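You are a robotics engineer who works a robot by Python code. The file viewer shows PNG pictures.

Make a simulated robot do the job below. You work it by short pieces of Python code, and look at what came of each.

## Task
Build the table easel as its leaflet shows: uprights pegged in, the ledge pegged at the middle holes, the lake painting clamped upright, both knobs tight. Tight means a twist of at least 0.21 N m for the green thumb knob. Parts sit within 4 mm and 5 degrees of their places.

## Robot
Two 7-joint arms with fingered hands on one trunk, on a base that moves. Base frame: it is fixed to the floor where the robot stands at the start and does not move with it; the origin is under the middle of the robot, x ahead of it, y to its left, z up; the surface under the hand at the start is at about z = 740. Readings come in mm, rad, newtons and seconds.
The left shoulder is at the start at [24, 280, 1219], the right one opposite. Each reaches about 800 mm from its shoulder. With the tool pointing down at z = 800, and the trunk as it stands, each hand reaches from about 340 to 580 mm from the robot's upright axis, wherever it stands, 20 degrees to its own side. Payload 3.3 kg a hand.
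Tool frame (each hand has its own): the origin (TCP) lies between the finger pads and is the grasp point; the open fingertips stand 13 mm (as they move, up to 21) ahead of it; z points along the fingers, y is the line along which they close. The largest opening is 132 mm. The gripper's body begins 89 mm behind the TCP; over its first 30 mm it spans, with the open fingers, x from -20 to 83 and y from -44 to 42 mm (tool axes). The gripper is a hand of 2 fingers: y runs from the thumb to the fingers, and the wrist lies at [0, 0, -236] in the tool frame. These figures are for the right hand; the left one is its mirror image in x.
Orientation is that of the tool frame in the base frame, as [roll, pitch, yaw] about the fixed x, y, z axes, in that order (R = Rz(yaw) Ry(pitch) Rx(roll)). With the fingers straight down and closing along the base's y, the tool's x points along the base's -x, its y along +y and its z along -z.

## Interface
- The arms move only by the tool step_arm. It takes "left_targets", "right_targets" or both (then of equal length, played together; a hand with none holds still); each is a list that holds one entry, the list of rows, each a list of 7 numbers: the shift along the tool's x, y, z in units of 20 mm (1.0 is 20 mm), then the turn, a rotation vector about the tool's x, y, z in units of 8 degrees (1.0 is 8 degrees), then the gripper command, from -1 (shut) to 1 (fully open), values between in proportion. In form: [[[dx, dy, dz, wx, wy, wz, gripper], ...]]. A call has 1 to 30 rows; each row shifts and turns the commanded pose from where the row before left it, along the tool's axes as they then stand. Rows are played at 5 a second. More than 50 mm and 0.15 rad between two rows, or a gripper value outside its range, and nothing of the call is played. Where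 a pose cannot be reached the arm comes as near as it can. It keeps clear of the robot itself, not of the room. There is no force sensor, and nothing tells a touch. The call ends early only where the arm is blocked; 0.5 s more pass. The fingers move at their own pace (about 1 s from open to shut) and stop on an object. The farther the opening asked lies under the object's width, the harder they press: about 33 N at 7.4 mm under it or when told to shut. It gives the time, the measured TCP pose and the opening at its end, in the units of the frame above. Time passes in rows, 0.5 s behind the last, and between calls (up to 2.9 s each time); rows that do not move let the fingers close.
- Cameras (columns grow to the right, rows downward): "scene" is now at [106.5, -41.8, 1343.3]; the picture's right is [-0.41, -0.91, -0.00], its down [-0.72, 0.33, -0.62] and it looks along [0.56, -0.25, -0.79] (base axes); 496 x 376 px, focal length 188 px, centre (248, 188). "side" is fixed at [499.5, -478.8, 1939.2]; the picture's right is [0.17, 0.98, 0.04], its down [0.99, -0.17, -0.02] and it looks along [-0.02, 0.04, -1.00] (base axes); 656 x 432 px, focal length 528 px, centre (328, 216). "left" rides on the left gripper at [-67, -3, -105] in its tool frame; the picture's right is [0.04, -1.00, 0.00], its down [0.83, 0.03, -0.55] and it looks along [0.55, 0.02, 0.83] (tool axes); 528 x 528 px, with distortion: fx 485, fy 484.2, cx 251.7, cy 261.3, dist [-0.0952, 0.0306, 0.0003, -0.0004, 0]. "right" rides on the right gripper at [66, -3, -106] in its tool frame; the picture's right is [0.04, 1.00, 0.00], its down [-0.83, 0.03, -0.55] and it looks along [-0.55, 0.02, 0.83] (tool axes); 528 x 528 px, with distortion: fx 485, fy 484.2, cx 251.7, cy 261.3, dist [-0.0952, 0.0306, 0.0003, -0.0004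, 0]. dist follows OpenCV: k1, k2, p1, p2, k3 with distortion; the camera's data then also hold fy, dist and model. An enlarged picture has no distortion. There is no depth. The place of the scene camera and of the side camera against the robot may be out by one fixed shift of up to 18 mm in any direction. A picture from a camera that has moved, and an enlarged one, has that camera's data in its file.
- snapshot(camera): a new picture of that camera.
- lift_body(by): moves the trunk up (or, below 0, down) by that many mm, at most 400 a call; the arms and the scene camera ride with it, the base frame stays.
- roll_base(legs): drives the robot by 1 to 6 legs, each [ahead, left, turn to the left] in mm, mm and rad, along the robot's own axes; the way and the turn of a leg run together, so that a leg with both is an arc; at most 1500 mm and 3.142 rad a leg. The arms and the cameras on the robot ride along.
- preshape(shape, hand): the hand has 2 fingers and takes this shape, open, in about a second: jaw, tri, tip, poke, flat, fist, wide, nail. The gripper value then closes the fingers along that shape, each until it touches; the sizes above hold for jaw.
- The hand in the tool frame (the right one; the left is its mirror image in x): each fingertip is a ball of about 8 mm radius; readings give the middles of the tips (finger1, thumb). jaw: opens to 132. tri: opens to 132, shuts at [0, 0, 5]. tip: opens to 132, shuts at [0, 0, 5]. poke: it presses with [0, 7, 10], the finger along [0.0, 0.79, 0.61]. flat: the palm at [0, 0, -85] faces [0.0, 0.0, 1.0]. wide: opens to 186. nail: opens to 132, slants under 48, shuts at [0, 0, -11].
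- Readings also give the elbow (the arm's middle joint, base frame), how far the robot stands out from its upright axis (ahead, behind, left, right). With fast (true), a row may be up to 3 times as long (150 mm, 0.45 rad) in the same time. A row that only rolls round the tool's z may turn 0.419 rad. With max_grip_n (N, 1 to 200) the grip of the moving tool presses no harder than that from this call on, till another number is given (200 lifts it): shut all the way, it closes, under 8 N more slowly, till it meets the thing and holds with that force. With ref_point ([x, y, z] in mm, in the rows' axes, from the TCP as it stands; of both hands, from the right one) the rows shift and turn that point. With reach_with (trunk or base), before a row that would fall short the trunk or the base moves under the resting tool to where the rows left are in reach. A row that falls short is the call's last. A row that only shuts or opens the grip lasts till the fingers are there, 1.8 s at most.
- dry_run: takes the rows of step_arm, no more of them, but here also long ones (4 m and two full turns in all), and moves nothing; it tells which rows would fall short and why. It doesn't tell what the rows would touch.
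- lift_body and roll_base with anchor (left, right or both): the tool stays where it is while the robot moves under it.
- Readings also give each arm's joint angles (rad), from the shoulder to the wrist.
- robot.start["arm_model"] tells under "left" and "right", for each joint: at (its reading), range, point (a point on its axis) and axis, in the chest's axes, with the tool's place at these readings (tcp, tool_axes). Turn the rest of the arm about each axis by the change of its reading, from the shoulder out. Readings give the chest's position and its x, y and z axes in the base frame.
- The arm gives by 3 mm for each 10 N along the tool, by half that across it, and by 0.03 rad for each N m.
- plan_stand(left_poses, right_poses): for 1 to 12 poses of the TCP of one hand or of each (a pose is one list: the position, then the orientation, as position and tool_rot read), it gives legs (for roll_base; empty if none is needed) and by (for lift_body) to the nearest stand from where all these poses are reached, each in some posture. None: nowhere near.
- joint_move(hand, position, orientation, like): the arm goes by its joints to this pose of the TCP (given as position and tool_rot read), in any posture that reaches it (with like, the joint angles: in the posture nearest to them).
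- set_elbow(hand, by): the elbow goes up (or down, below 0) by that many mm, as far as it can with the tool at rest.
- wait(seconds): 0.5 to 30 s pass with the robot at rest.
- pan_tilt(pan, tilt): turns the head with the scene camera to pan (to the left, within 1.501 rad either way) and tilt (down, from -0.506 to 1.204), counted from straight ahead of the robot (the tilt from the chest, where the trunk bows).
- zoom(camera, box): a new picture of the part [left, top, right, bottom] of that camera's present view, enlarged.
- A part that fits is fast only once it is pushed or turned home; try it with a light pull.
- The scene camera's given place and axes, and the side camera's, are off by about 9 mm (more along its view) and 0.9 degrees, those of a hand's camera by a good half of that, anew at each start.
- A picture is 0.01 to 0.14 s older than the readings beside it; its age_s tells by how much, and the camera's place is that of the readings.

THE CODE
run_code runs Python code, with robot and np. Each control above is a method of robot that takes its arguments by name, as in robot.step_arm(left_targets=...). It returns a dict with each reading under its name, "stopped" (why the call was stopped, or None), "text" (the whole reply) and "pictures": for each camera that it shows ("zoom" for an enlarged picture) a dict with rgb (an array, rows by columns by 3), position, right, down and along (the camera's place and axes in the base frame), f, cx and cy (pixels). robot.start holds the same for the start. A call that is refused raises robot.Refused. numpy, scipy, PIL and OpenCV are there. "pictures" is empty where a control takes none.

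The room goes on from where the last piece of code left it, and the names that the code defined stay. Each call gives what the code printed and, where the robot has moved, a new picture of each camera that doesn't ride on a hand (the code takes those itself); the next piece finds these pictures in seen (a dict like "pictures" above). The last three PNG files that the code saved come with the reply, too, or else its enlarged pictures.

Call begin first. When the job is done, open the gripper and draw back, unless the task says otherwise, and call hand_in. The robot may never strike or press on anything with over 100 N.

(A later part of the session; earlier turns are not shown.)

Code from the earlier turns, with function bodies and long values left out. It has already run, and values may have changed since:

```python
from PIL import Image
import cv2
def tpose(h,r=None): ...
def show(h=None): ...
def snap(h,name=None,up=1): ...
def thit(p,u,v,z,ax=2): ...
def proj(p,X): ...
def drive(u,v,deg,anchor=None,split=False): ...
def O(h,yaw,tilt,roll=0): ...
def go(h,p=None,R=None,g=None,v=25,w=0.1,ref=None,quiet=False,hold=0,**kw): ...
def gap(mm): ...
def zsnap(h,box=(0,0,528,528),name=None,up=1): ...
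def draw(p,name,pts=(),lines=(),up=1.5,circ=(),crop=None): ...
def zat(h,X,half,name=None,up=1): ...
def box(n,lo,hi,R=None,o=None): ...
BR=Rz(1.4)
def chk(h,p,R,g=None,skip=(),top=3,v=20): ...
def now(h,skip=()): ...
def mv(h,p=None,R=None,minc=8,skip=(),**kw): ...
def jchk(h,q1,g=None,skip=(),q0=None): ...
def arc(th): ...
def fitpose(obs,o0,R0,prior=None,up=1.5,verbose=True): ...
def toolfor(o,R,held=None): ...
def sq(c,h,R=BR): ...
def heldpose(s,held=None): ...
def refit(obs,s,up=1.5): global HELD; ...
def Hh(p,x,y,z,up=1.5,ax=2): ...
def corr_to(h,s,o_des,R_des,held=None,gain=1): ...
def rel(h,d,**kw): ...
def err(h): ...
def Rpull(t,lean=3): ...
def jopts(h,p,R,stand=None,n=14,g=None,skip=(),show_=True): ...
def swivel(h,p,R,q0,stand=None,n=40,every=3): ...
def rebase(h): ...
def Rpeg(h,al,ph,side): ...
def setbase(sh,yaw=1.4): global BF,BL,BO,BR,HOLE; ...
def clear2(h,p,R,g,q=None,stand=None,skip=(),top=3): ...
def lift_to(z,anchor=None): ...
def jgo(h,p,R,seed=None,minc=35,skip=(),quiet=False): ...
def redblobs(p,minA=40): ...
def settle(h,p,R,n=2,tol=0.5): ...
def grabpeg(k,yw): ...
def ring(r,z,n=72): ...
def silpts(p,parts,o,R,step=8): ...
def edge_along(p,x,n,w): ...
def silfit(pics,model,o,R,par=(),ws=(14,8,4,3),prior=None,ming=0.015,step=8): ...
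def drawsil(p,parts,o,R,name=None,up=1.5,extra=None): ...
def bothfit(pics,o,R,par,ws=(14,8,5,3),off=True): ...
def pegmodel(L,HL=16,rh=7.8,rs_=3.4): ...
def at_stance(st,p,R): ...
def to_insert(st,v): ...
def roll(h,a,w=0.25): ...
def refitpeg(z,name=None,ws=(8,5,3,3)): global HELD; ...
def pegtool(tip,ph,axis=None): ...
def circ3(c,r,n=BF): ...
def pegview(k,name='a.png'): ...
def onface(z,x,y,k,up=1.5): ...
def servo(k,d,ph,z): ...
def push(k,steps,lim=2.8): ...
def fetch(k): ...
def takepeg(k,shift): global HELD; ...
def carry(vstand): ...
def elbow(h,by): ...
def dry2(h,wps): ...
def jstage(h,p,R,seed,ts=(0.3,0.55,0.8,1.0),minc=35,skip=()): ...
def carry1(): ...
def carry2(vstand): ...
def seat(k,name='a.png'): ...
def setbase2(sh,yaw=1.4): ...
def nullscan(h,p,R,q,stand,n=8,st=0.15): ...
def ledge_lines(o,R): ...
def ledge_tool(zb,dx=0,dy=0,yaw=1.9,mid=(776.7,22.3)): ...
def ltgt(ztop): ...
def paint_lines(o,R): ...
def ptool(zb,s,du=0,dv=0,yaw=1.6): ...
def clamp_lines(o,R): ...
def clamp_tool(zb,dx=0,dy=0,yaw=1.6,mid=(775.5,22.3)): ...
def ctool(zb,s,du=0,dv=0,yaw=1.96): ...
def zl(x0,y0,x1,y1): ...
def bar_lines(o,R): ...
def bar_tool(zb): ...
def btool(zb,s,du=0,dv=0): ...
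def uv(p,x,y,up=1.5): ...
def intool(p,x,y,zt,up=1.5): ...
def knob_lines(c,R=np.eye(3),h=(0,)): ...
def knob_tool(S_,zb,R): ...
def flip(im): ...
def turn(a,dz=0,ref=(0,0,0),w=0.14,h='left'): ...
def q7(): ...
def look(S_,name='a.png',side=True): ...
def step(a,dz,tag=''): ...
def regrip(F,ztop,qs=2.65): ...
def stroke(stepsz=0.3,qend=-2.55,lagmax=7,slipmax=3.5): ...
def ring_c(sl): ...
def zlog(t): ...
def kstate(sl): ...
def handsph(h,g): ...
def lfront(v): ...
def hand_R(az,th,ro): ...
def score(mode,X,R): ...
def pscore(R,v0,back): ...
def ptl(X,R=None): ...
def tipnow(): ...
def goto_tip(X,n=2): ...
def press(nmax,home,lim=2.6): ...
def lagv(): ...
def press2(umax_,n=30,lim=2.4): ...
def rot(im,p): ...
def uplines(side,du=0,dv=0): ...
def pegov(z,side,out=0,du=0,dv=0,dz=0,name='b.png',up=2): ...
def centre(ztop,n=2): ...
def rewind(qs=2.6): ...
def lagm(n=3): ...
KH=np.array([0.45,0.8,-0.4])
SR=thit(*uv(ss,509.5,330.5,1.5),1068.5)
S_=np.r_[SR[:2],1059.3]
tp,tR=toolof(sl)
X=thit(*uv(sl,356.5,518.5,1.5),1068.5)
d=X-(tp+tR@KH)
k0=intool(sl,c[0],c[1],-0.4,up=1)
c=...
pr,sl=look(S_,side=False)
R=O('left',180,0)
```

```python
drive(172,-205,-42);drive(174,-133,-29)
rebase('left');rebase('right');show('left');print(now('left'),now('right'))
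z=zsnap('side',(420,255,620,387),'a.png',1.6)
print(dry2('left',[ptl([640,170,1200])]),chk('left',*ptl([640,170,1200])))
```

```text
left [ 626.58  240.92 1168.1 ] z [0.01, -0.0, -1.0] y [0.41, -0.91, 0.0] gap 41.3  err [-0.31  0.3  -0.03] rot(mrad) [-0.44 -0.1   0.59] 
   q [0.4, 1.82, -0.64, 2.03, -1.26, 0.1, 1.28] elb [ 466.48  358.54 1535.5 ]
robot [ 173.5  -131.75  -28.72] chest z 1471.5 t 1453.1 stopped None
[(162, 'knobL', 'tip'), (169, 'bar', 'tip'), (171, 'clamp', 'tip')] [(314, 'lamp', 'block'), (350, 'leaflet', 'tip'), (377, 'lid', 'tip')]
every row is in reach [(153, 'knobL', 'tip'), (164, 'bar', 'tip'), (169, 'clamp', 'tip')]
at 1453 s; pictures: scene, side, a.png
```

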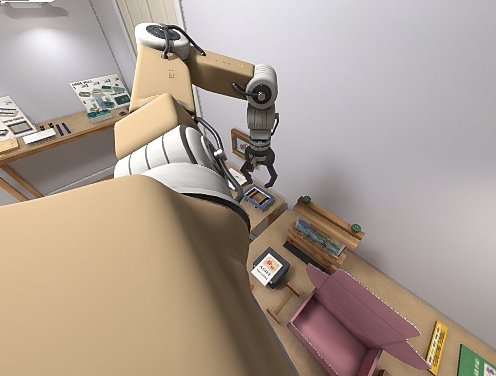

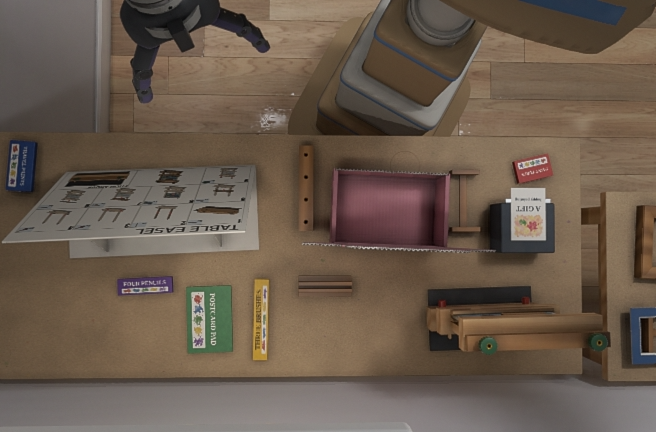

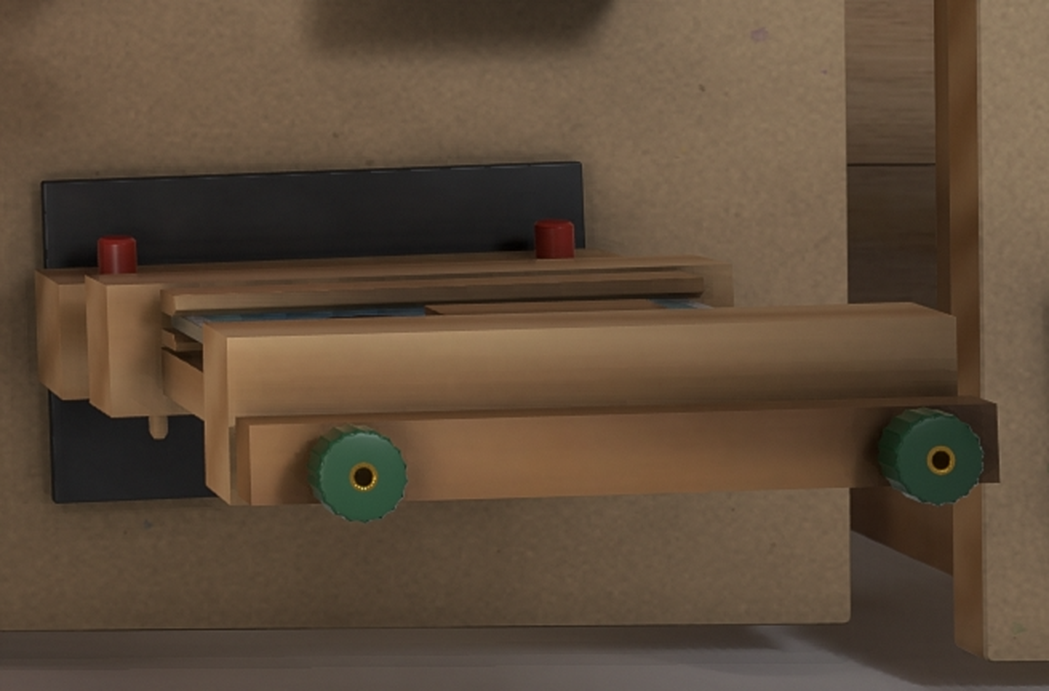

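```python
mv('left',*ptl([640,170,1200]))
lift_to(1250);rebase('left');rebase('right');print(now('left'),now('right'))
mv('left',*ptl([675,130,900]),v=20)
mv('left',*ptl([694,140,832]),v=12)
s=snap('left','a.png',1.5)
z=zat('left',[757,117,830],60)
print(pegov(z,'L',dz=-1.5))
z=zat('left',[757,-73,830],44)
print(pegov(z,'R',dz=-1.5,name='c.png'))
```

```text
left [ 635.63  174.29 1202.2 ] z [0.46, -0.79, -0.41] y [-0.26, -0.55, 0.79] gap 41.3  err [-1.92  0.34 -0.15] rot(mrad) [ 0.48 -3.65 -3.58] 
   q [1.15, 2.06, -2.15, 1.92, 0.34, 0.66, 0.55] elb [ 359.5   394.59 1504.3 ]
robot [ 173.53 -131.94  -28.72] chest z 1471.9 t 1456.2 stopped None
   path [(153, 'knobL', 'tip'), (164, 'bar', 'tip'), (169, 'clamp', 'tip')] now [(155, 'knobL', 'tip'), (165, 'bar', 'tip'), (170, 'clamp', 'tip')]
[(91, 'clamp', 'tip'), (112, 'painting', 'tip'), (120, 'bar', 'tip')] [(182, 'leaflet', 'tip'), (194, 'leafrib2', 'tip'), (272, 'lid', 'tip')]
left [673.53 134.55 902.7 ] z [0.46, -0.79, -0.41] y [-0.26, -0.56, 0.79] gap 41.3  err [0.99 0.6  0.35] rot(mrad) [ 1.89 -2.18 -2.66] 
   q [0.99, 1.62, -2.34, 1.67, 0.84, 0.47, 0.72] elb [ 468.68  361.66 1229.8 ]
robot [ 173.53 -131.94  -28.72] chest z 1251.2 t 1461.6 stopped None
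   path [(48, 'ledge', 'tip'), (52, 'ledger', 'tip'), (62, 'painting', 'tip')] now [(47, 'ledge', 'tip'), (51, 'ledger', 'tip'), (61, 'painting', 'tip')]
left [690.49 145.09 833.8 ] z [0.46, -0.79, -0.41] y [-0.26, -0.56, 0.79] gap 41.3  err [-1.06  1.14 -0.55] rot(mrad) [ 0.47 -0.52  3.88] 
   q [0.57, 1.26, -2.22, 1.16, 1.24, 0.38, 1.04] elb [ 500.78  315.54 1149.3 ]
robot [ 173.53 -131.94  -28.72] chest z 1251.1 t 1463.4 stopped None
   path [(27, 'table2', 'palm'), (35, 'ledge', 'tip'), (44, 'gift', 'camera')] now [(26, 'table2', 'palm'), (40, 'ledge', 'tip'), (45, 'gift', 'camera')]
[765.78 116.95 828.5 ]
[770.42 -72.99 828.5 ]
at 1463 s; pictures: scene, side, a.png, b.png, c.png
```

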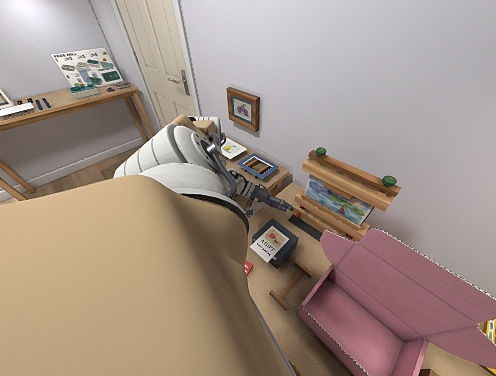

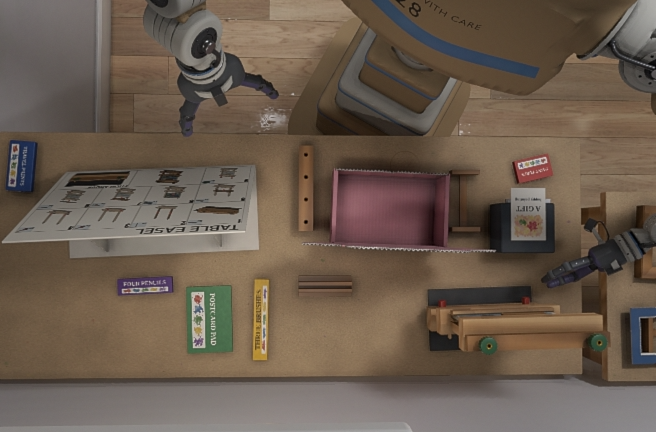

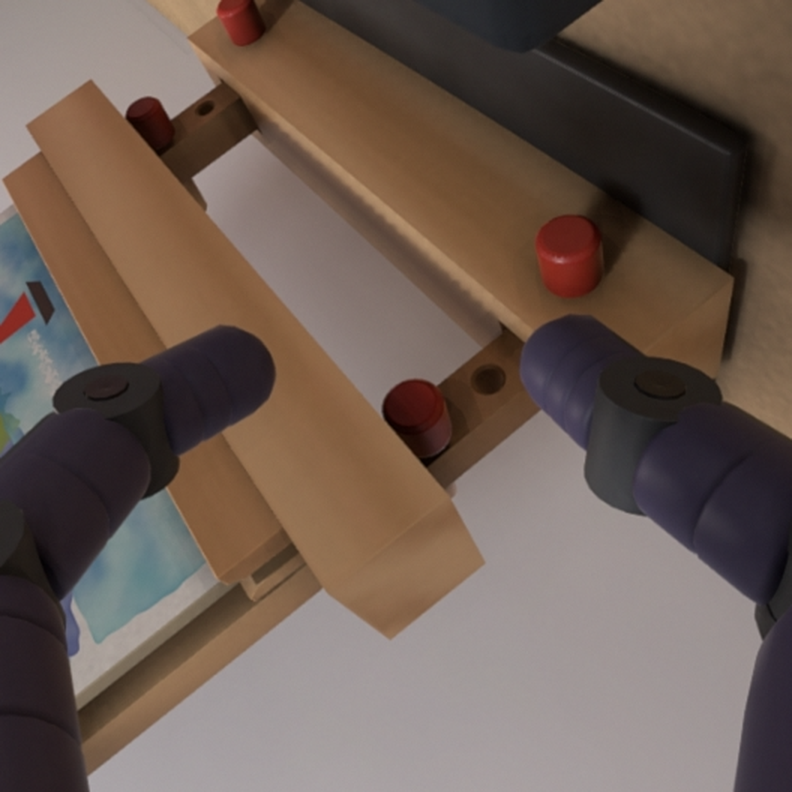

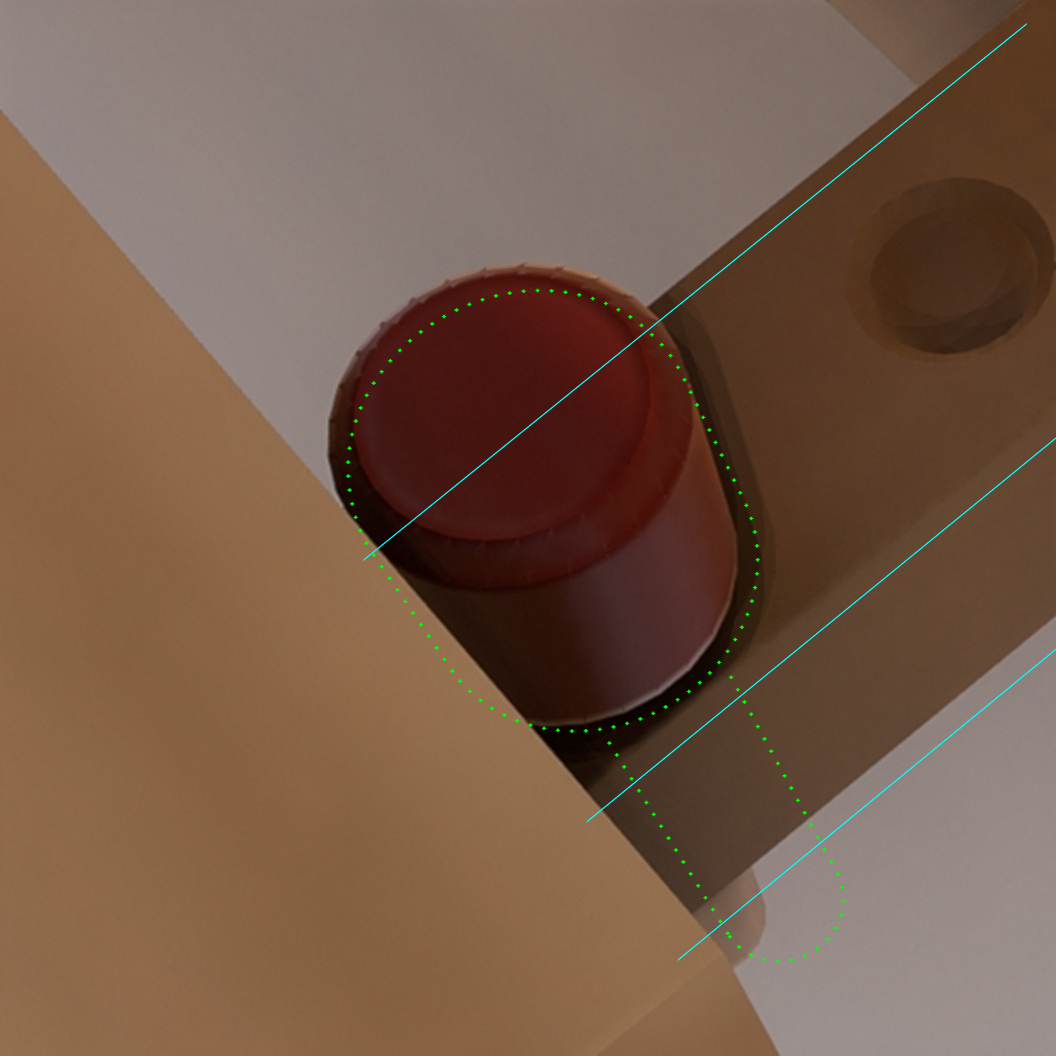

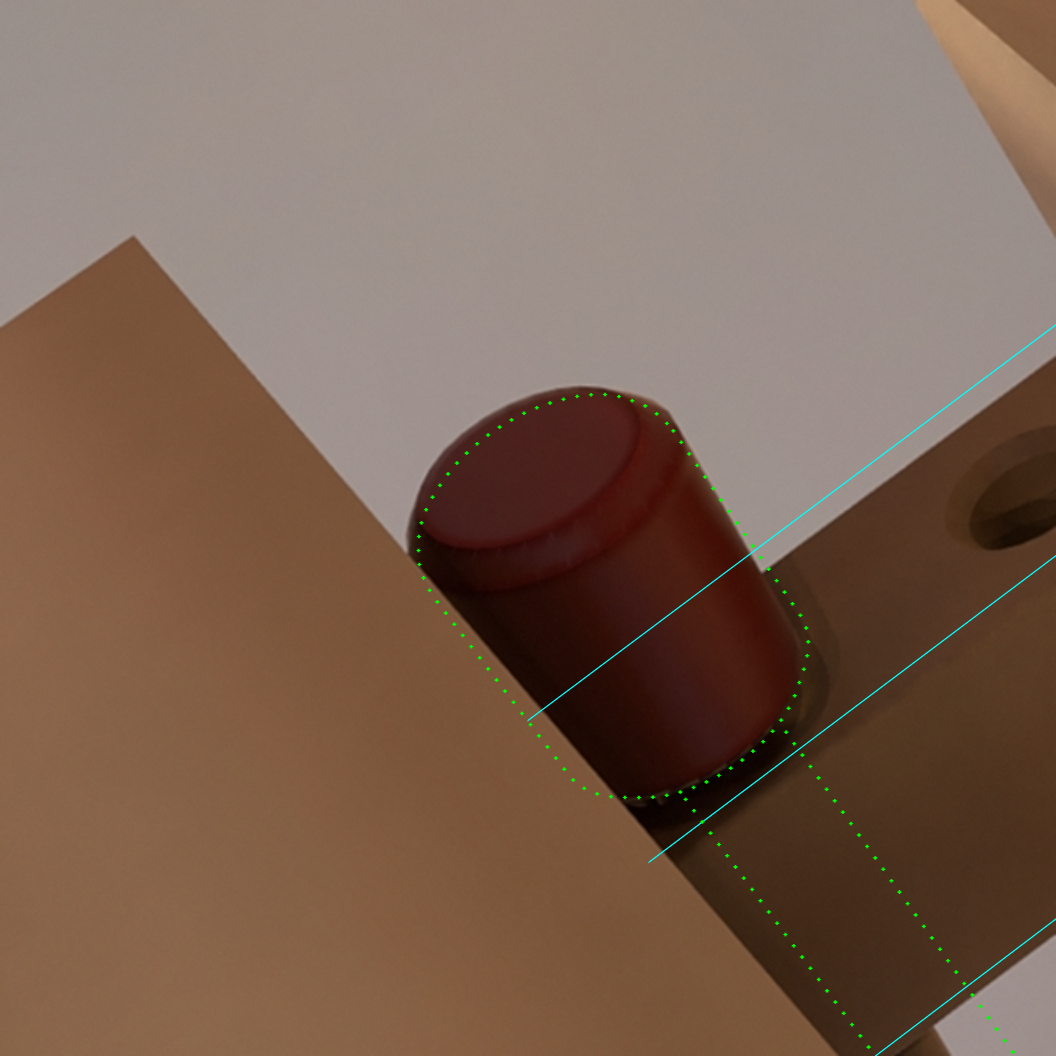

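```python
mv('left',*ptl([680,150,900]),v=15)
mv('left',*ptl([690,190,965]),v=20,g=gap(110))
s=snap('left','a.png',1.8)
z=zsnap('side',(0,150,265,255));Image.fromarray(z['rgb'][::-1,::-1]).resize((z['rgb'].shape[1]*2,z['rgb'].shape[0]*2),Image.LANCZOS).save('b.png')
z=zsnap('scene',(285,135,420,237),'c.png',2)
```

```text
left [677.03 153.72 901.8 ] z [0.46, -0.79, -0.41] y [-0.25, -0.56, 0.79] gap 41.3  err [-0.52 -0.22 -0.55] rot(mrad) [1.88 0.95 5.79] 
   q [0.71, 1.6, -2.11, 1.6, 0.94, 0.5, 0.8] elb [ 471.77  362.6  1227.8 ]
robot [ 173.53 -131.94  -28.72] chest z 1249.6 t 1464.7 stopped None
   path [(35, 'ledge', 'tip'), (38, 'table2', 'palm'), (47, 'ledger', 'tip')] now [(48, 'ledge', 'tip'), (58, 'ledger', 'tip'), (67, 'painting', 'tip')]
left [687.18 194.34 966.3 ] z [0.46, -0.79, -0.41] y [-0.25, -0.56, 0.79] gap 109.0  err [-0.37  0.39 -1.05] rot(mrad) [0.74 1.65 4.33] 
   q [0.73, 1.82, -1.97, 1.63, 0.8, 0.67, 0.87] elb [ 435.97  376.01 1277.3 ]
robot [ 173.53 -131.94  -28.72] chest z 1249.6 t 1466.0 stopped None
   path [(48, 'clamp', 'tip'), (54, 'ledge', 'tip'), (63, 'ledger', 'tip')] now [(49, 'clamp', 'tip'), (75, 'painting', 'tip'), (76, 'bar', 'tip')]
at 1466 s; pictures: scene, side, a.png, b.png, c.png
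```

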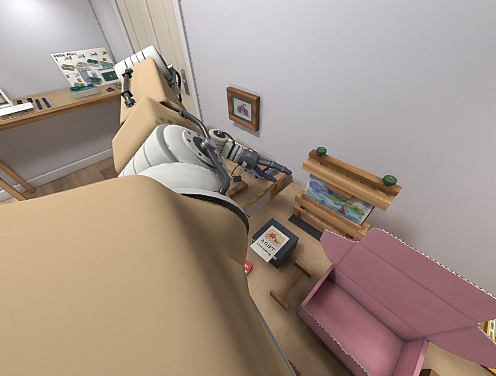

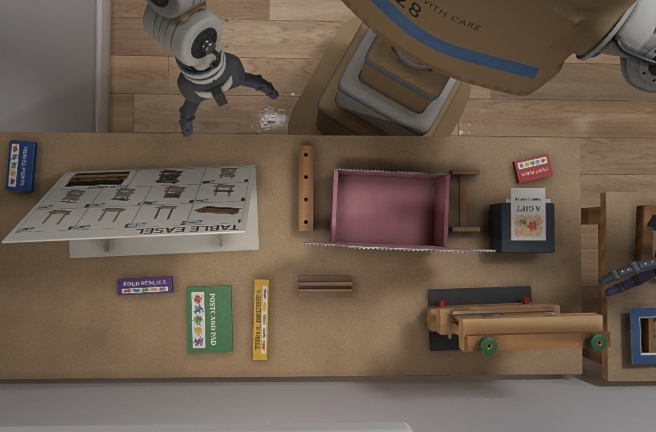

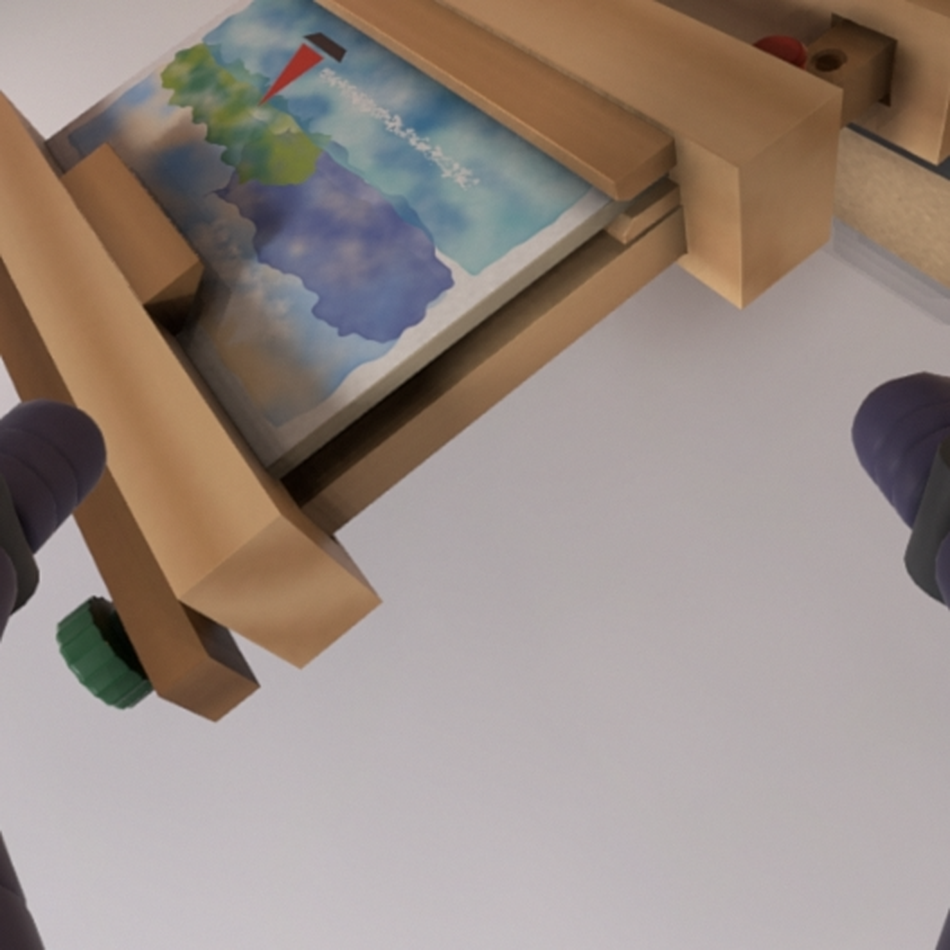

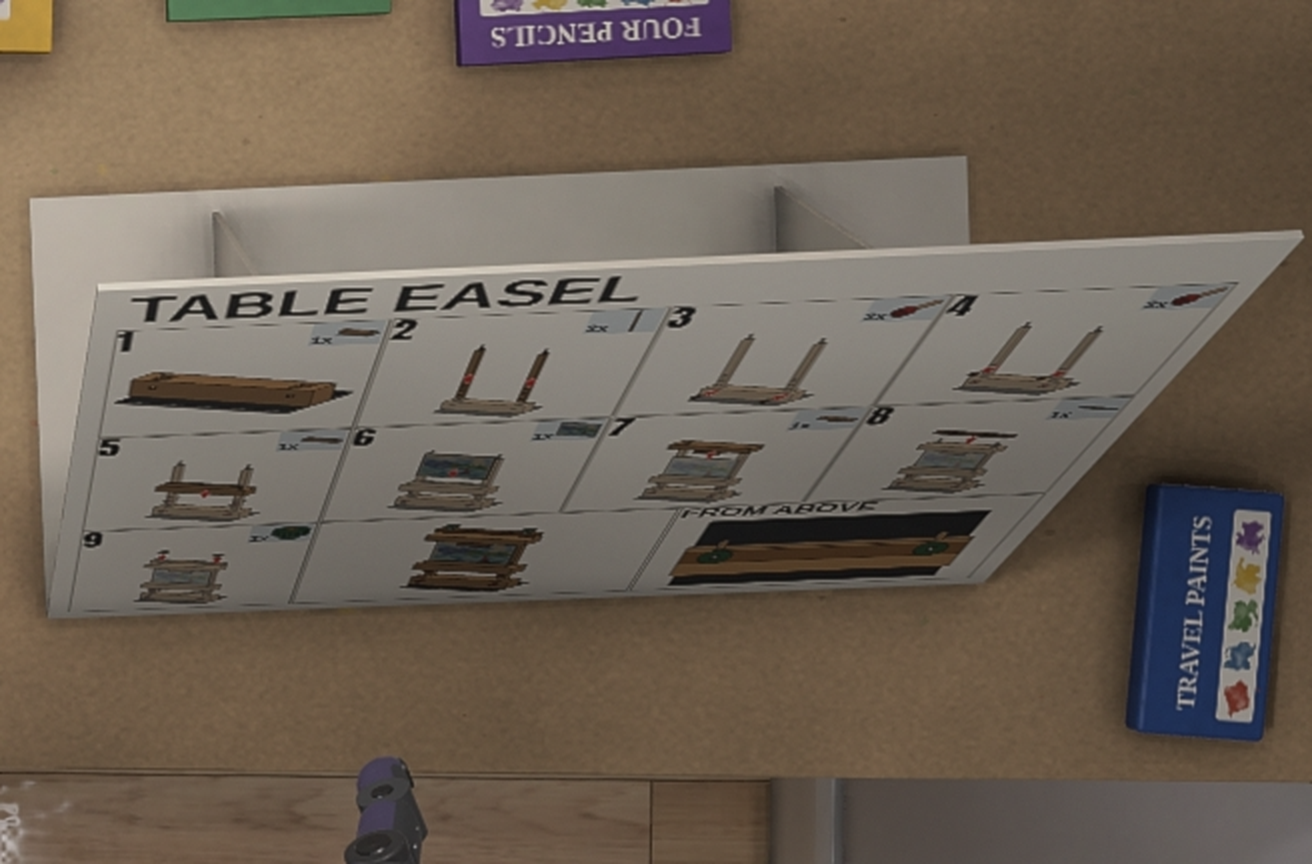

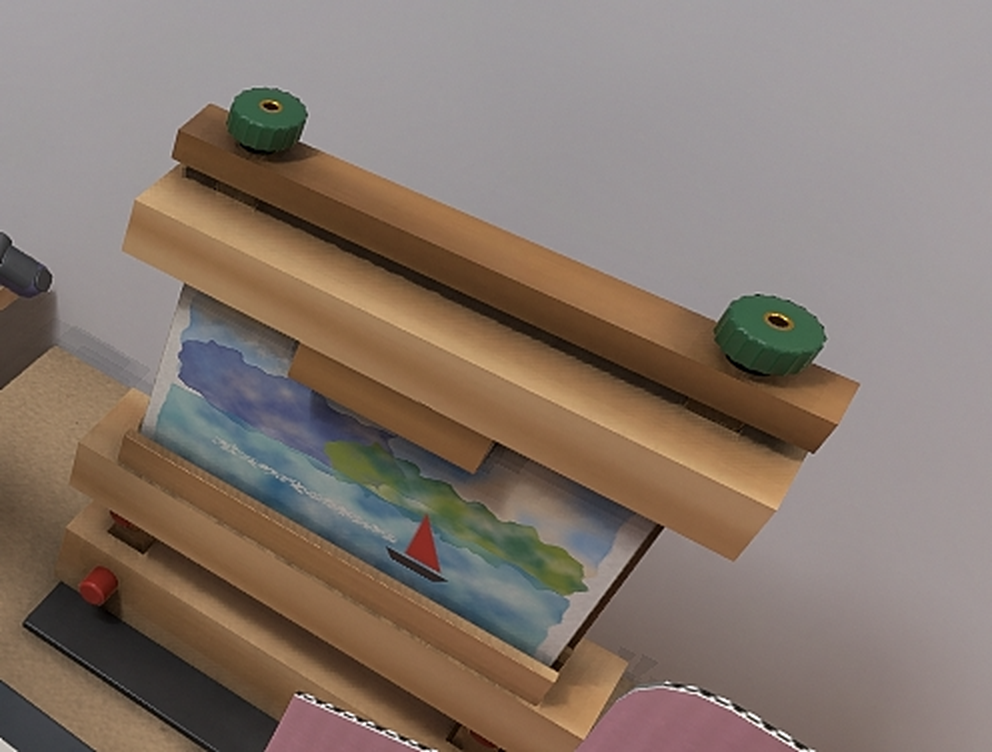

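```python
def nominal(BO=np.array([777.1,22.2,0])):
    f=lambda P:[BO+BR@np.array(p,float) for p in P]
    rect=lambda x0,x1,y0,y1,z:f([(x0,y0,z),(x1,y0,z),(x1,y1,z),(x0,y1,z),(x0,y0,z)])
    return [rect(-61,61,-120,120,743),rect(-24,24,-125,125,791),rect(-8.6-25.6,-8.6+25.6,-125,125,868),rect(-11.2-28,-11.2+28,-125,125,1026),rect(-12.8,12.8,-125,125,1049.5)]
sA=zsnap('side',(420,280,532,354));draw(sA,'a.png',lines=nominal(),up=2)
sB=zsnap('side',(510,280,622,354));draw(sB,'b.png',lines=nominal(),up=2)
```

```text
at 1466 s; pictures: a.png, b.png
```

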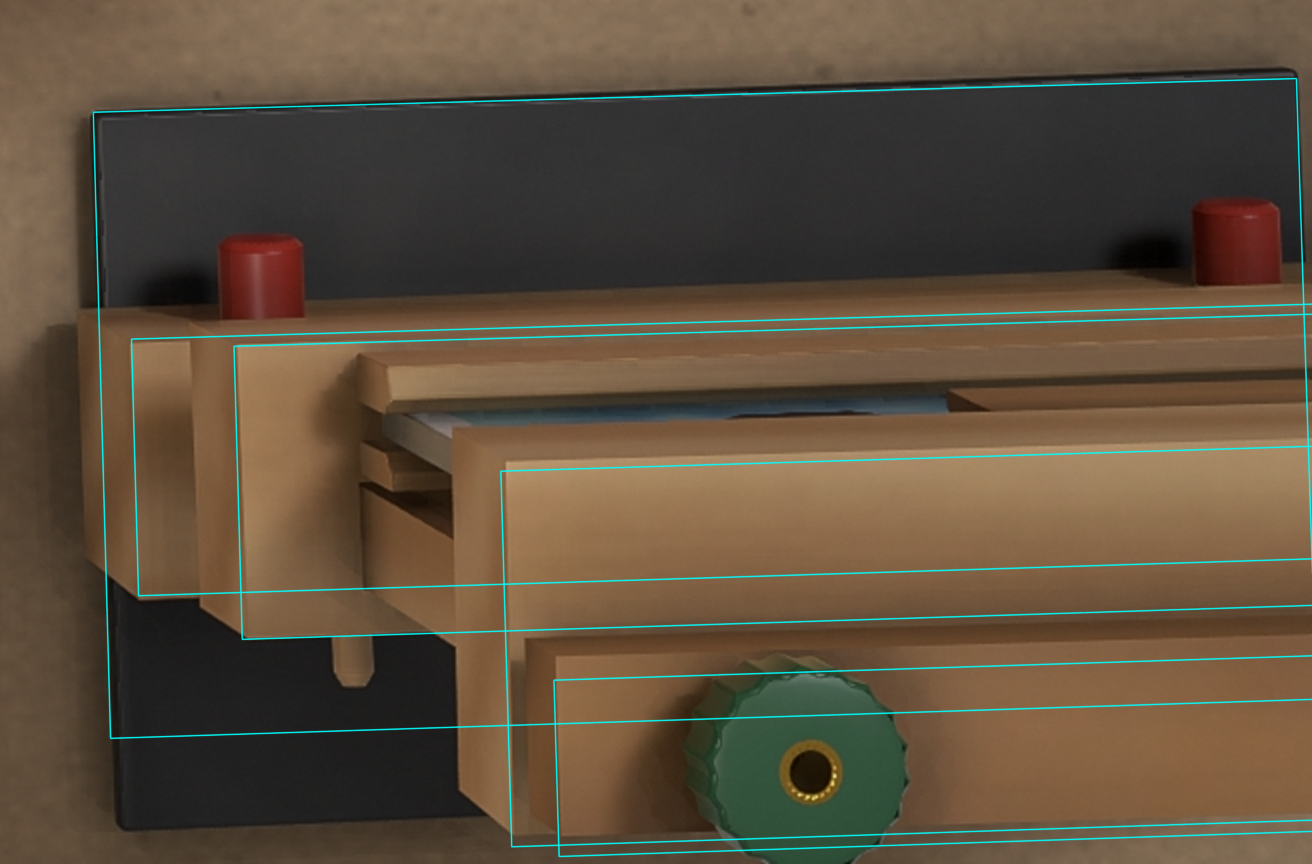

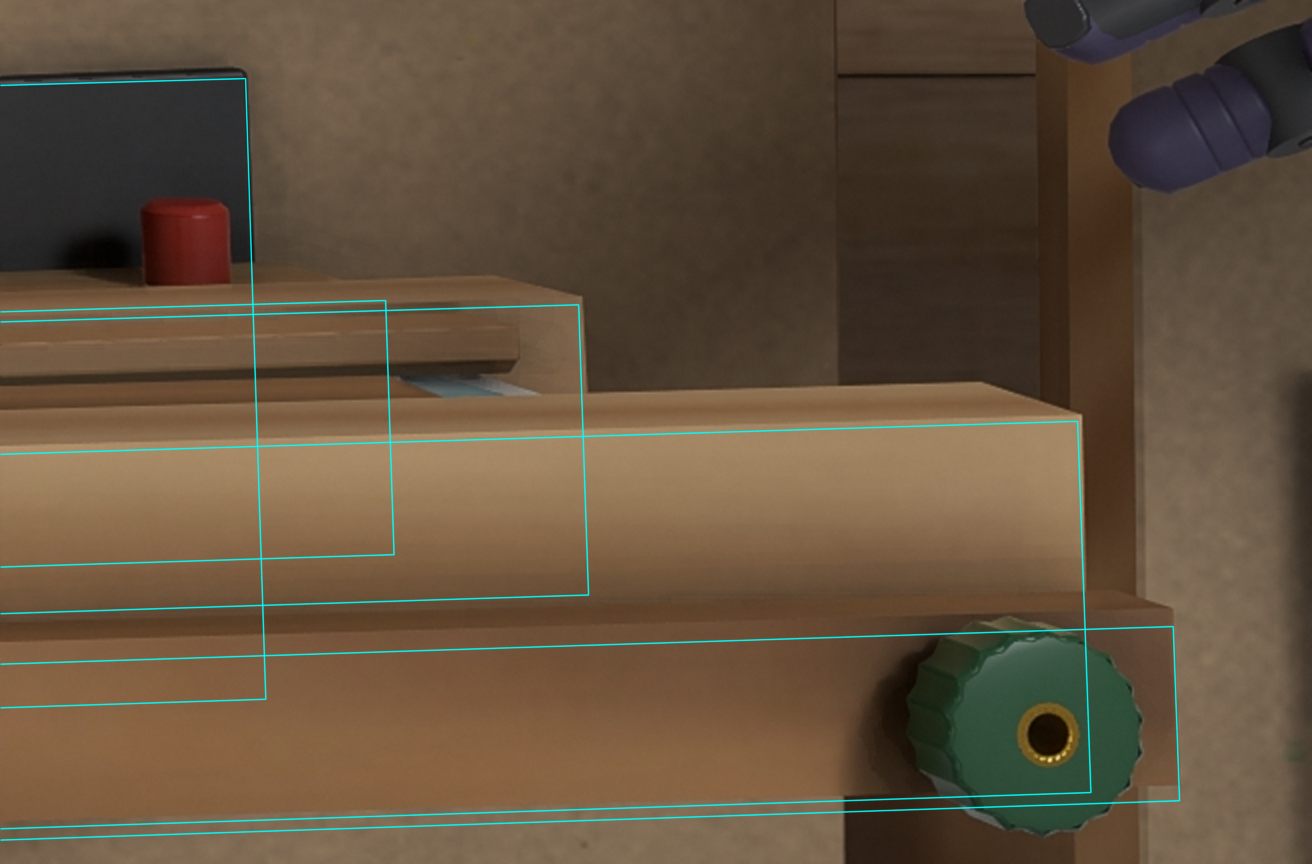

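```python
mv('left',*ptl([640,170,985]),v=20,g=-1,max_grip_n=10)
lift_to(1470);rebase('left');rebase('right')
R=O('left',180,0)
print(dry2('left',[([730,20,1165],R)]))
mv('left',[730,20,1165],R)
print(dry2('left',[([745,-72,1110],R),([745,-72,1067],R),([762,-72,1067],R)]))
```

```text
left [636.38 172.9  985.9 ] z [0.46, -0.79, -0.41] y [-0.25, -0.56, 0.79] gap 86.2  err [-1.17 -1.05 -1.45] rot(mrad) [3.02 0.25 6.25] 
   q [0.64, 1.96, -1.97, 1.91, 0.78, 0.6, 0.7] elb [ 416.16  376.15 1315.1 ]
robot [ 173.53 -131.94  -28.72] chest z 1249.6 t 1467.1 stopped None
   path [(65, 'clamp', 'tip'), (90, 'painting', 'tip'), (91, 'bar', 'tip')] now [(97, 'clamp', 'tip'), (114, 'painting', 'tip'), (117, 'ledge', 'tip')]
every row is in reach
left [ 727.72   17.96 1166.1 ] z [-0.0, 0.0, -1.0] y [-0.0, -1.0, -0.0] gap 0.0  err [-2.28 -2.04  1.1 ] rot(mrad) [ 2.59  0.99 -4.33] 
   q [-0.96, 2.52, 0.41, 1.67, -0.77, 0.41, 1.43] elb [ 592.32  140.65 1590.2 ]
robot [ 173.53 -131.94  -28.72] chest z 1467.8 t 1473.5 stopped None
   path [(106, 'bar', 'tip'), (107, 'knobL', 'tip'), (111, 'knobR', 'tip')] now [(108, 'bar', 'tip'), (111, 'knobR', 'tip'), (114, 'knobL', 'tip')]
left hand would fall short: row 2, 3, 4, 5 (row 2: joint 1, 2 at its end (1 is at the shoulder); short by 25.0 mm and 0.0 rad; another posture of the arm reache
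at 1474 s; pictures: scene, side
```

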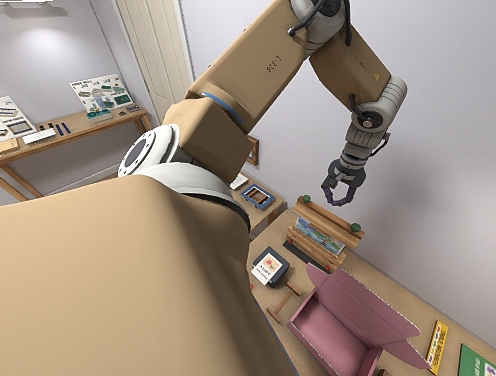

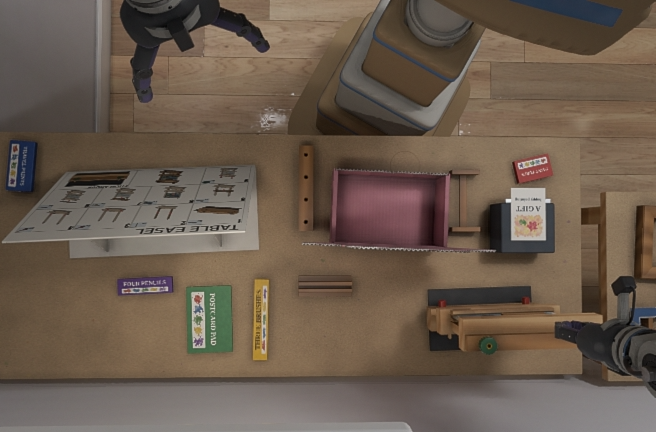

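```python
mv('left',[627,240,1168],O('left',204.5,0))
drive(172,-205,-42);drive(176,-271,-53.5)
rebase('left');rebase('right');show('left');print(now('left'),now('right'))
print(dry2('left',[([735,-72,1110],R),([735,-72,1068],R),([762,-72,1068],R)]))
```

```text
left [ 625.44  240.52 1167.1 ] z [-0.0, -0.0, -1.0] y [0.42, -0.91, 0.0] gap 0.0  err [-1.56  0.52 -0.9 ] rot(mrad) [-2.69  2.07  1.07] 
   q [0.12, 1.96, -0.53, 2.04, -1.04, 0.17, 1.32] elb [ 470.39  338.82 1567.1 ]
robot [ 173.53 -131.94  -28.72] chest z 1468.8 t 1478.2 stopped None
   path [(98, 'knobL', 'tip'), (108, 'bar', 'tip'), (117, 'stL', 'tip')] now [(174, 'knobL', 'finger'), (181, 'bar', 'finger'), (183, 'clamp', 'tip')]
left [ 742.36 -122.9  1168.2 ] z [-0.0, 0.0, -1.0] y [-0.0, -1.0, -0.0] gap 0.0  err [ 0.09 -0.16  0.52] rot(mrad) [ 0.83  0.21 -0.31] 
   q [0.12, 1.96, -0.53, 2.04, -1.04, 0.17, 1.32] elb [ 642.51   30.17 1569.1 ]
robot [ 174.25 -276.22  -53.36] chest z 1469.5 t 1482.0 stopped None
[(92, 'knobR', 'tip'), (107, 'stR', 'tip'), (108, 'bar', 'tip')] [(331, 'wallR', 'forearm'), (476, 'leaflet', 'tip'), (485, 'lamp', 'block')]
every row is in reach
at 1482 s; pictures: scene, side
```

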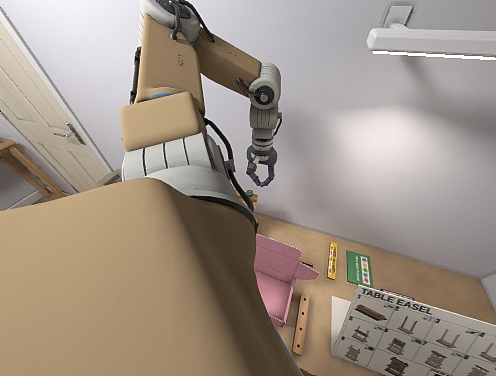

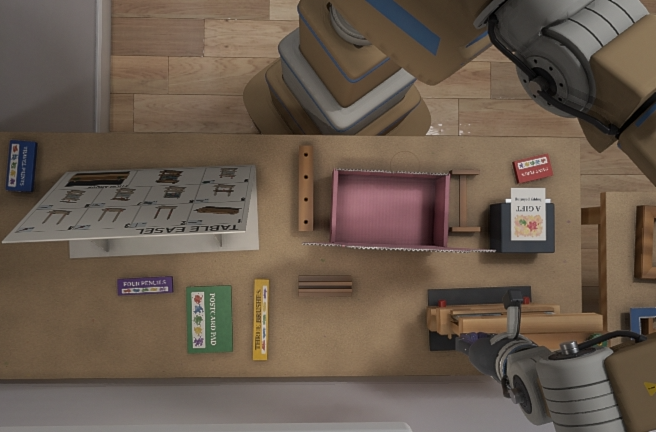

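```python
def ringpos(X,name=None):
    ss=zat('side',X,18);im=ss['rgb'].astype(int);c=proj(ss,X)[0];yy,xx=np.mgrid[:im.shape[0],:im.shape[1]]
    m=(im[...,1]<=im[...,0]+2)&((xx-c[0])**2+(yy-c[1])**2<75**2)
    m=cv2.morphologyEx(m.astype(np.uint8),cv2.MORPH_OPEN,np.ones((5,5),np.uint8))
    n,lab,st,ce=cv2.connectedComponentsWithStats(m);i=1+st[1:,4].argmax()
    if name: draw(ss,name,lines=knob_lines(X),up=1.5)
    return thit(ss,ce[i][0],ce[i][1],1068.5),st[i,4]
box('bar',[-12.8,-125,-15.5],[12.8,125,0],BR,[774.2,22.4,1049.5]);box('clamp',[-28,-125,-28],[28,125,0],BR,[764.8,22.6,1026])
mv('left',[738,-22,1110],R,v=20)
mv('left',[742,-22,1047.5],R,v=10,minc=4)
print(ringpos(SR,'a.png'));s=snap('left','b.png',1.5)
```

```text
left [ 738.8   -21.02 1109.4 ] z [0.0, 0.0, -1.0] y [0.0, -1.0, -0.0] gap 0.0  err [ 0.8   0.98 -0.6 ] rot(mrad) [ 3.59 -1.    0.68] 
   q [0.26, 2.01, -1.15, 1.94, -0.64, 0.13, 1.05] elb [ 625.54   52.1  1572.2 ]
robot [ 174.21 -276.02  -53.36] chest z 1468.2 t 1486.3 stopped None
   path [(43, 'knobR', 'tip'), (52, 'bar', 'tip'), (62, 'stR', 'tip')] now [(43, 'knobR', 'tip'), (51, 'bar', 'tip'), (63, 'stR', 'tip')]
left [ 741.73  -20.92 1047.5 ] z [-0.0, 0.0, -1.0] y [0.0, -1.0, -0.0] gap 0.0  err [-0.27  1.08  0.  ] rot(mrad) [3.59 1.   0.67] 
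   q [0.21, 1.83, -1.19, 1.8, -0.58, 0.05, 1.01] elb [ 647.24   48.64 1521.2 ]
robot [ 174.21 -276.02  -53.36] chest z 1468.2 t 1488.5 stopped None
   path [(8, 'clamp', 'tip'), (10, 'knobR', 'finger'), (12, 'bar', 'finger')] now [(8, 'clamp', 'tip'), (11, 'knobR', 'finger'), (12, 'bar', 'finger')]
(array([ 776.92,  -71.68, 1068.5 ]), np.int32(3454))
at 1490 s; pictures: scene, side, a.png, b.png
```

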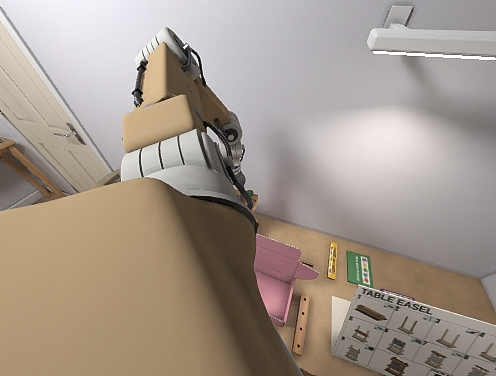

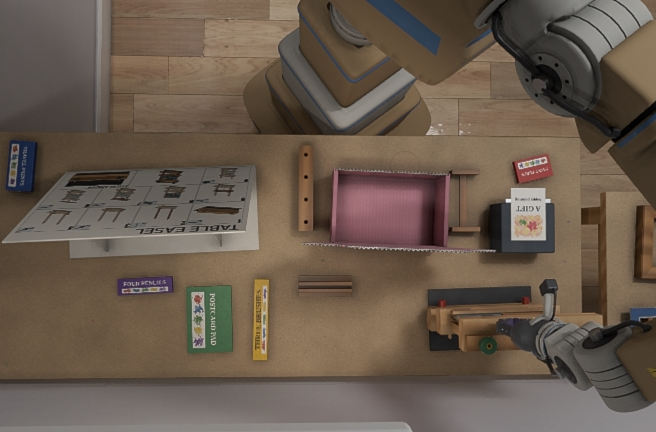

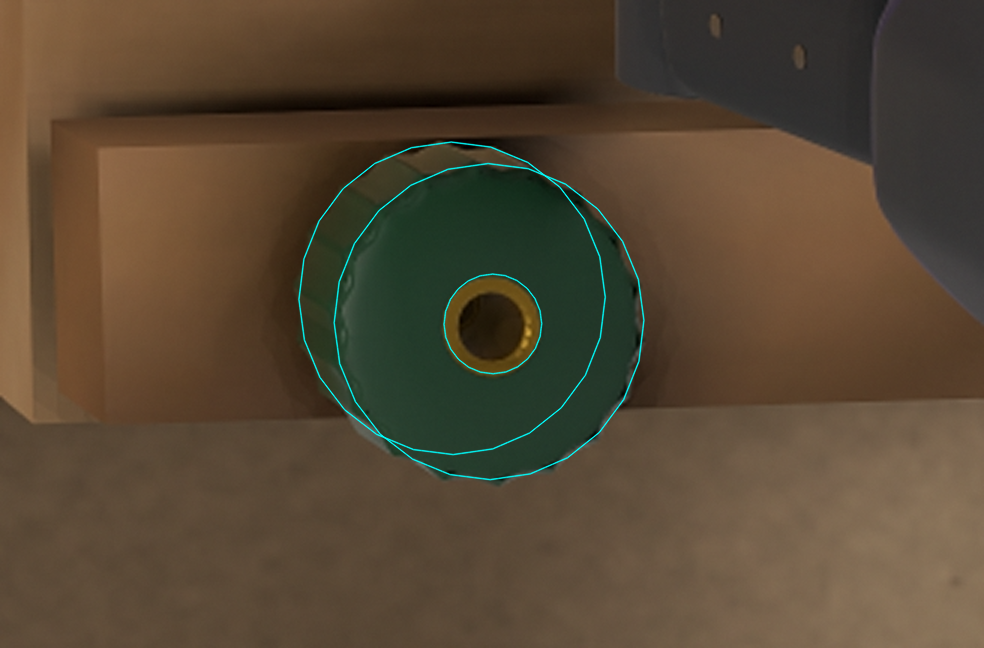

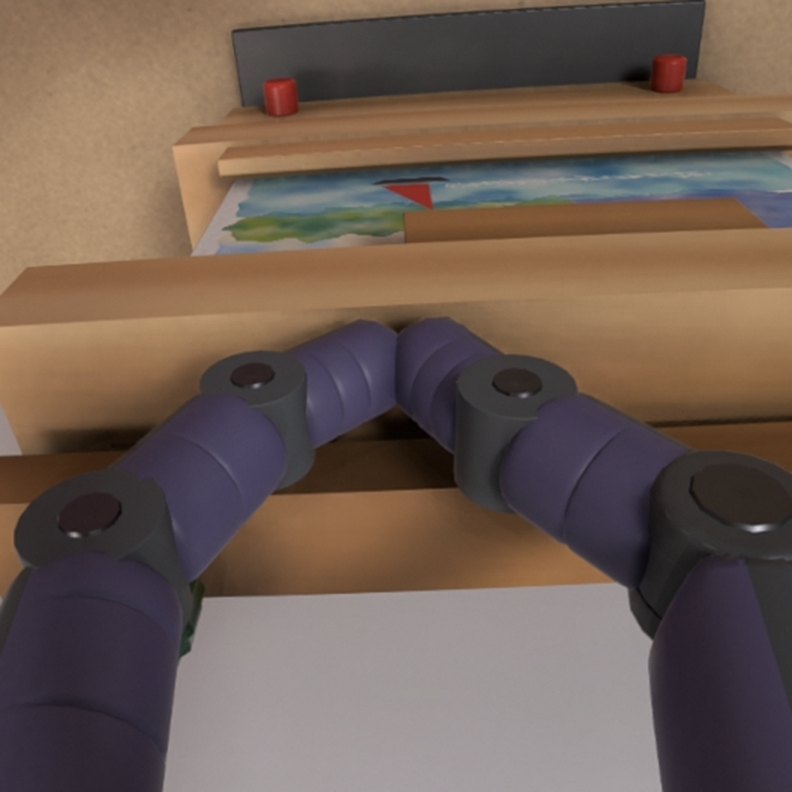

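```python
rel('left',[7,3,0],v=3,quiet=True)
for k in range(9):
    rel('left',[2,0,0],quiet=True);x,a=ringpos(SR+[2,0,0]);print(np.round(tpose('left')[0],1),np.round(err('left')[:3],1),x,a)
    if x[0]>782 or err('left')[0]<-2.5: break
for k in range(5):
    rel('left',[-2,0,0],quiet=True);x,a=ringpos(SR+[2,0,0]);print('back',np.round(tpose('left')[0],1),x,a)
rel('left',[-8,0,0],v=4,quiet=True);print(ringpos(SR+[2,0,0],'a.png'))
```

```text
[ 751.1  -19.  1047.5] [0.1 0.  0. ] [ 776.93  -71.69 1068.5 ] 3452
[ 753.2  -18.7 1047.5] [0.2 0.3 0. ] [ 776.93  -71.69 1068.5 ] 3450
[ 754.8  -18.7 1047.6] [-0.2  0.3  0.1] [ 778.54  -71.85 1068.5 ] 3446
[ 756.6  -21.1 1047.9] [-0.4 -2.1  0.4] [ 780.8   -71.87 1068.5 ] 3442
[ 759.   -19.8 1048. ] [-0.  -0.8  0.5] [ 781.96  -71.86 1068.5 ] 3451
[ 759.5  -19.7 1047.7] [-1.5 -0.7  0.2] [ 783.51  -71.74 1068.5 ] 3440
back [ 758.6  -19.7 1047.7] [ 782.54  -71.87 1068.5 ] 3443
back [ 757.3  -19.4 1047.5] [ 781.22  -71.86 1068.5 ] 3448
back [ 756.3  -20.  1046.3] [ 779.14  -71.87 1068.5 ] 3445
back [ 753.9  -18.8 1049.5] [ 777.33  -71.81 1068.5 ] 3457
back [ 750.5  -19.1 1048.9] [ 777.16  -71.76 1068.5 ] 3449
(array([ 777.17,  -71.76, 1068.5 ]), np.int32(3458))
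at 1502 s; pictures: scene, side, a.png
```

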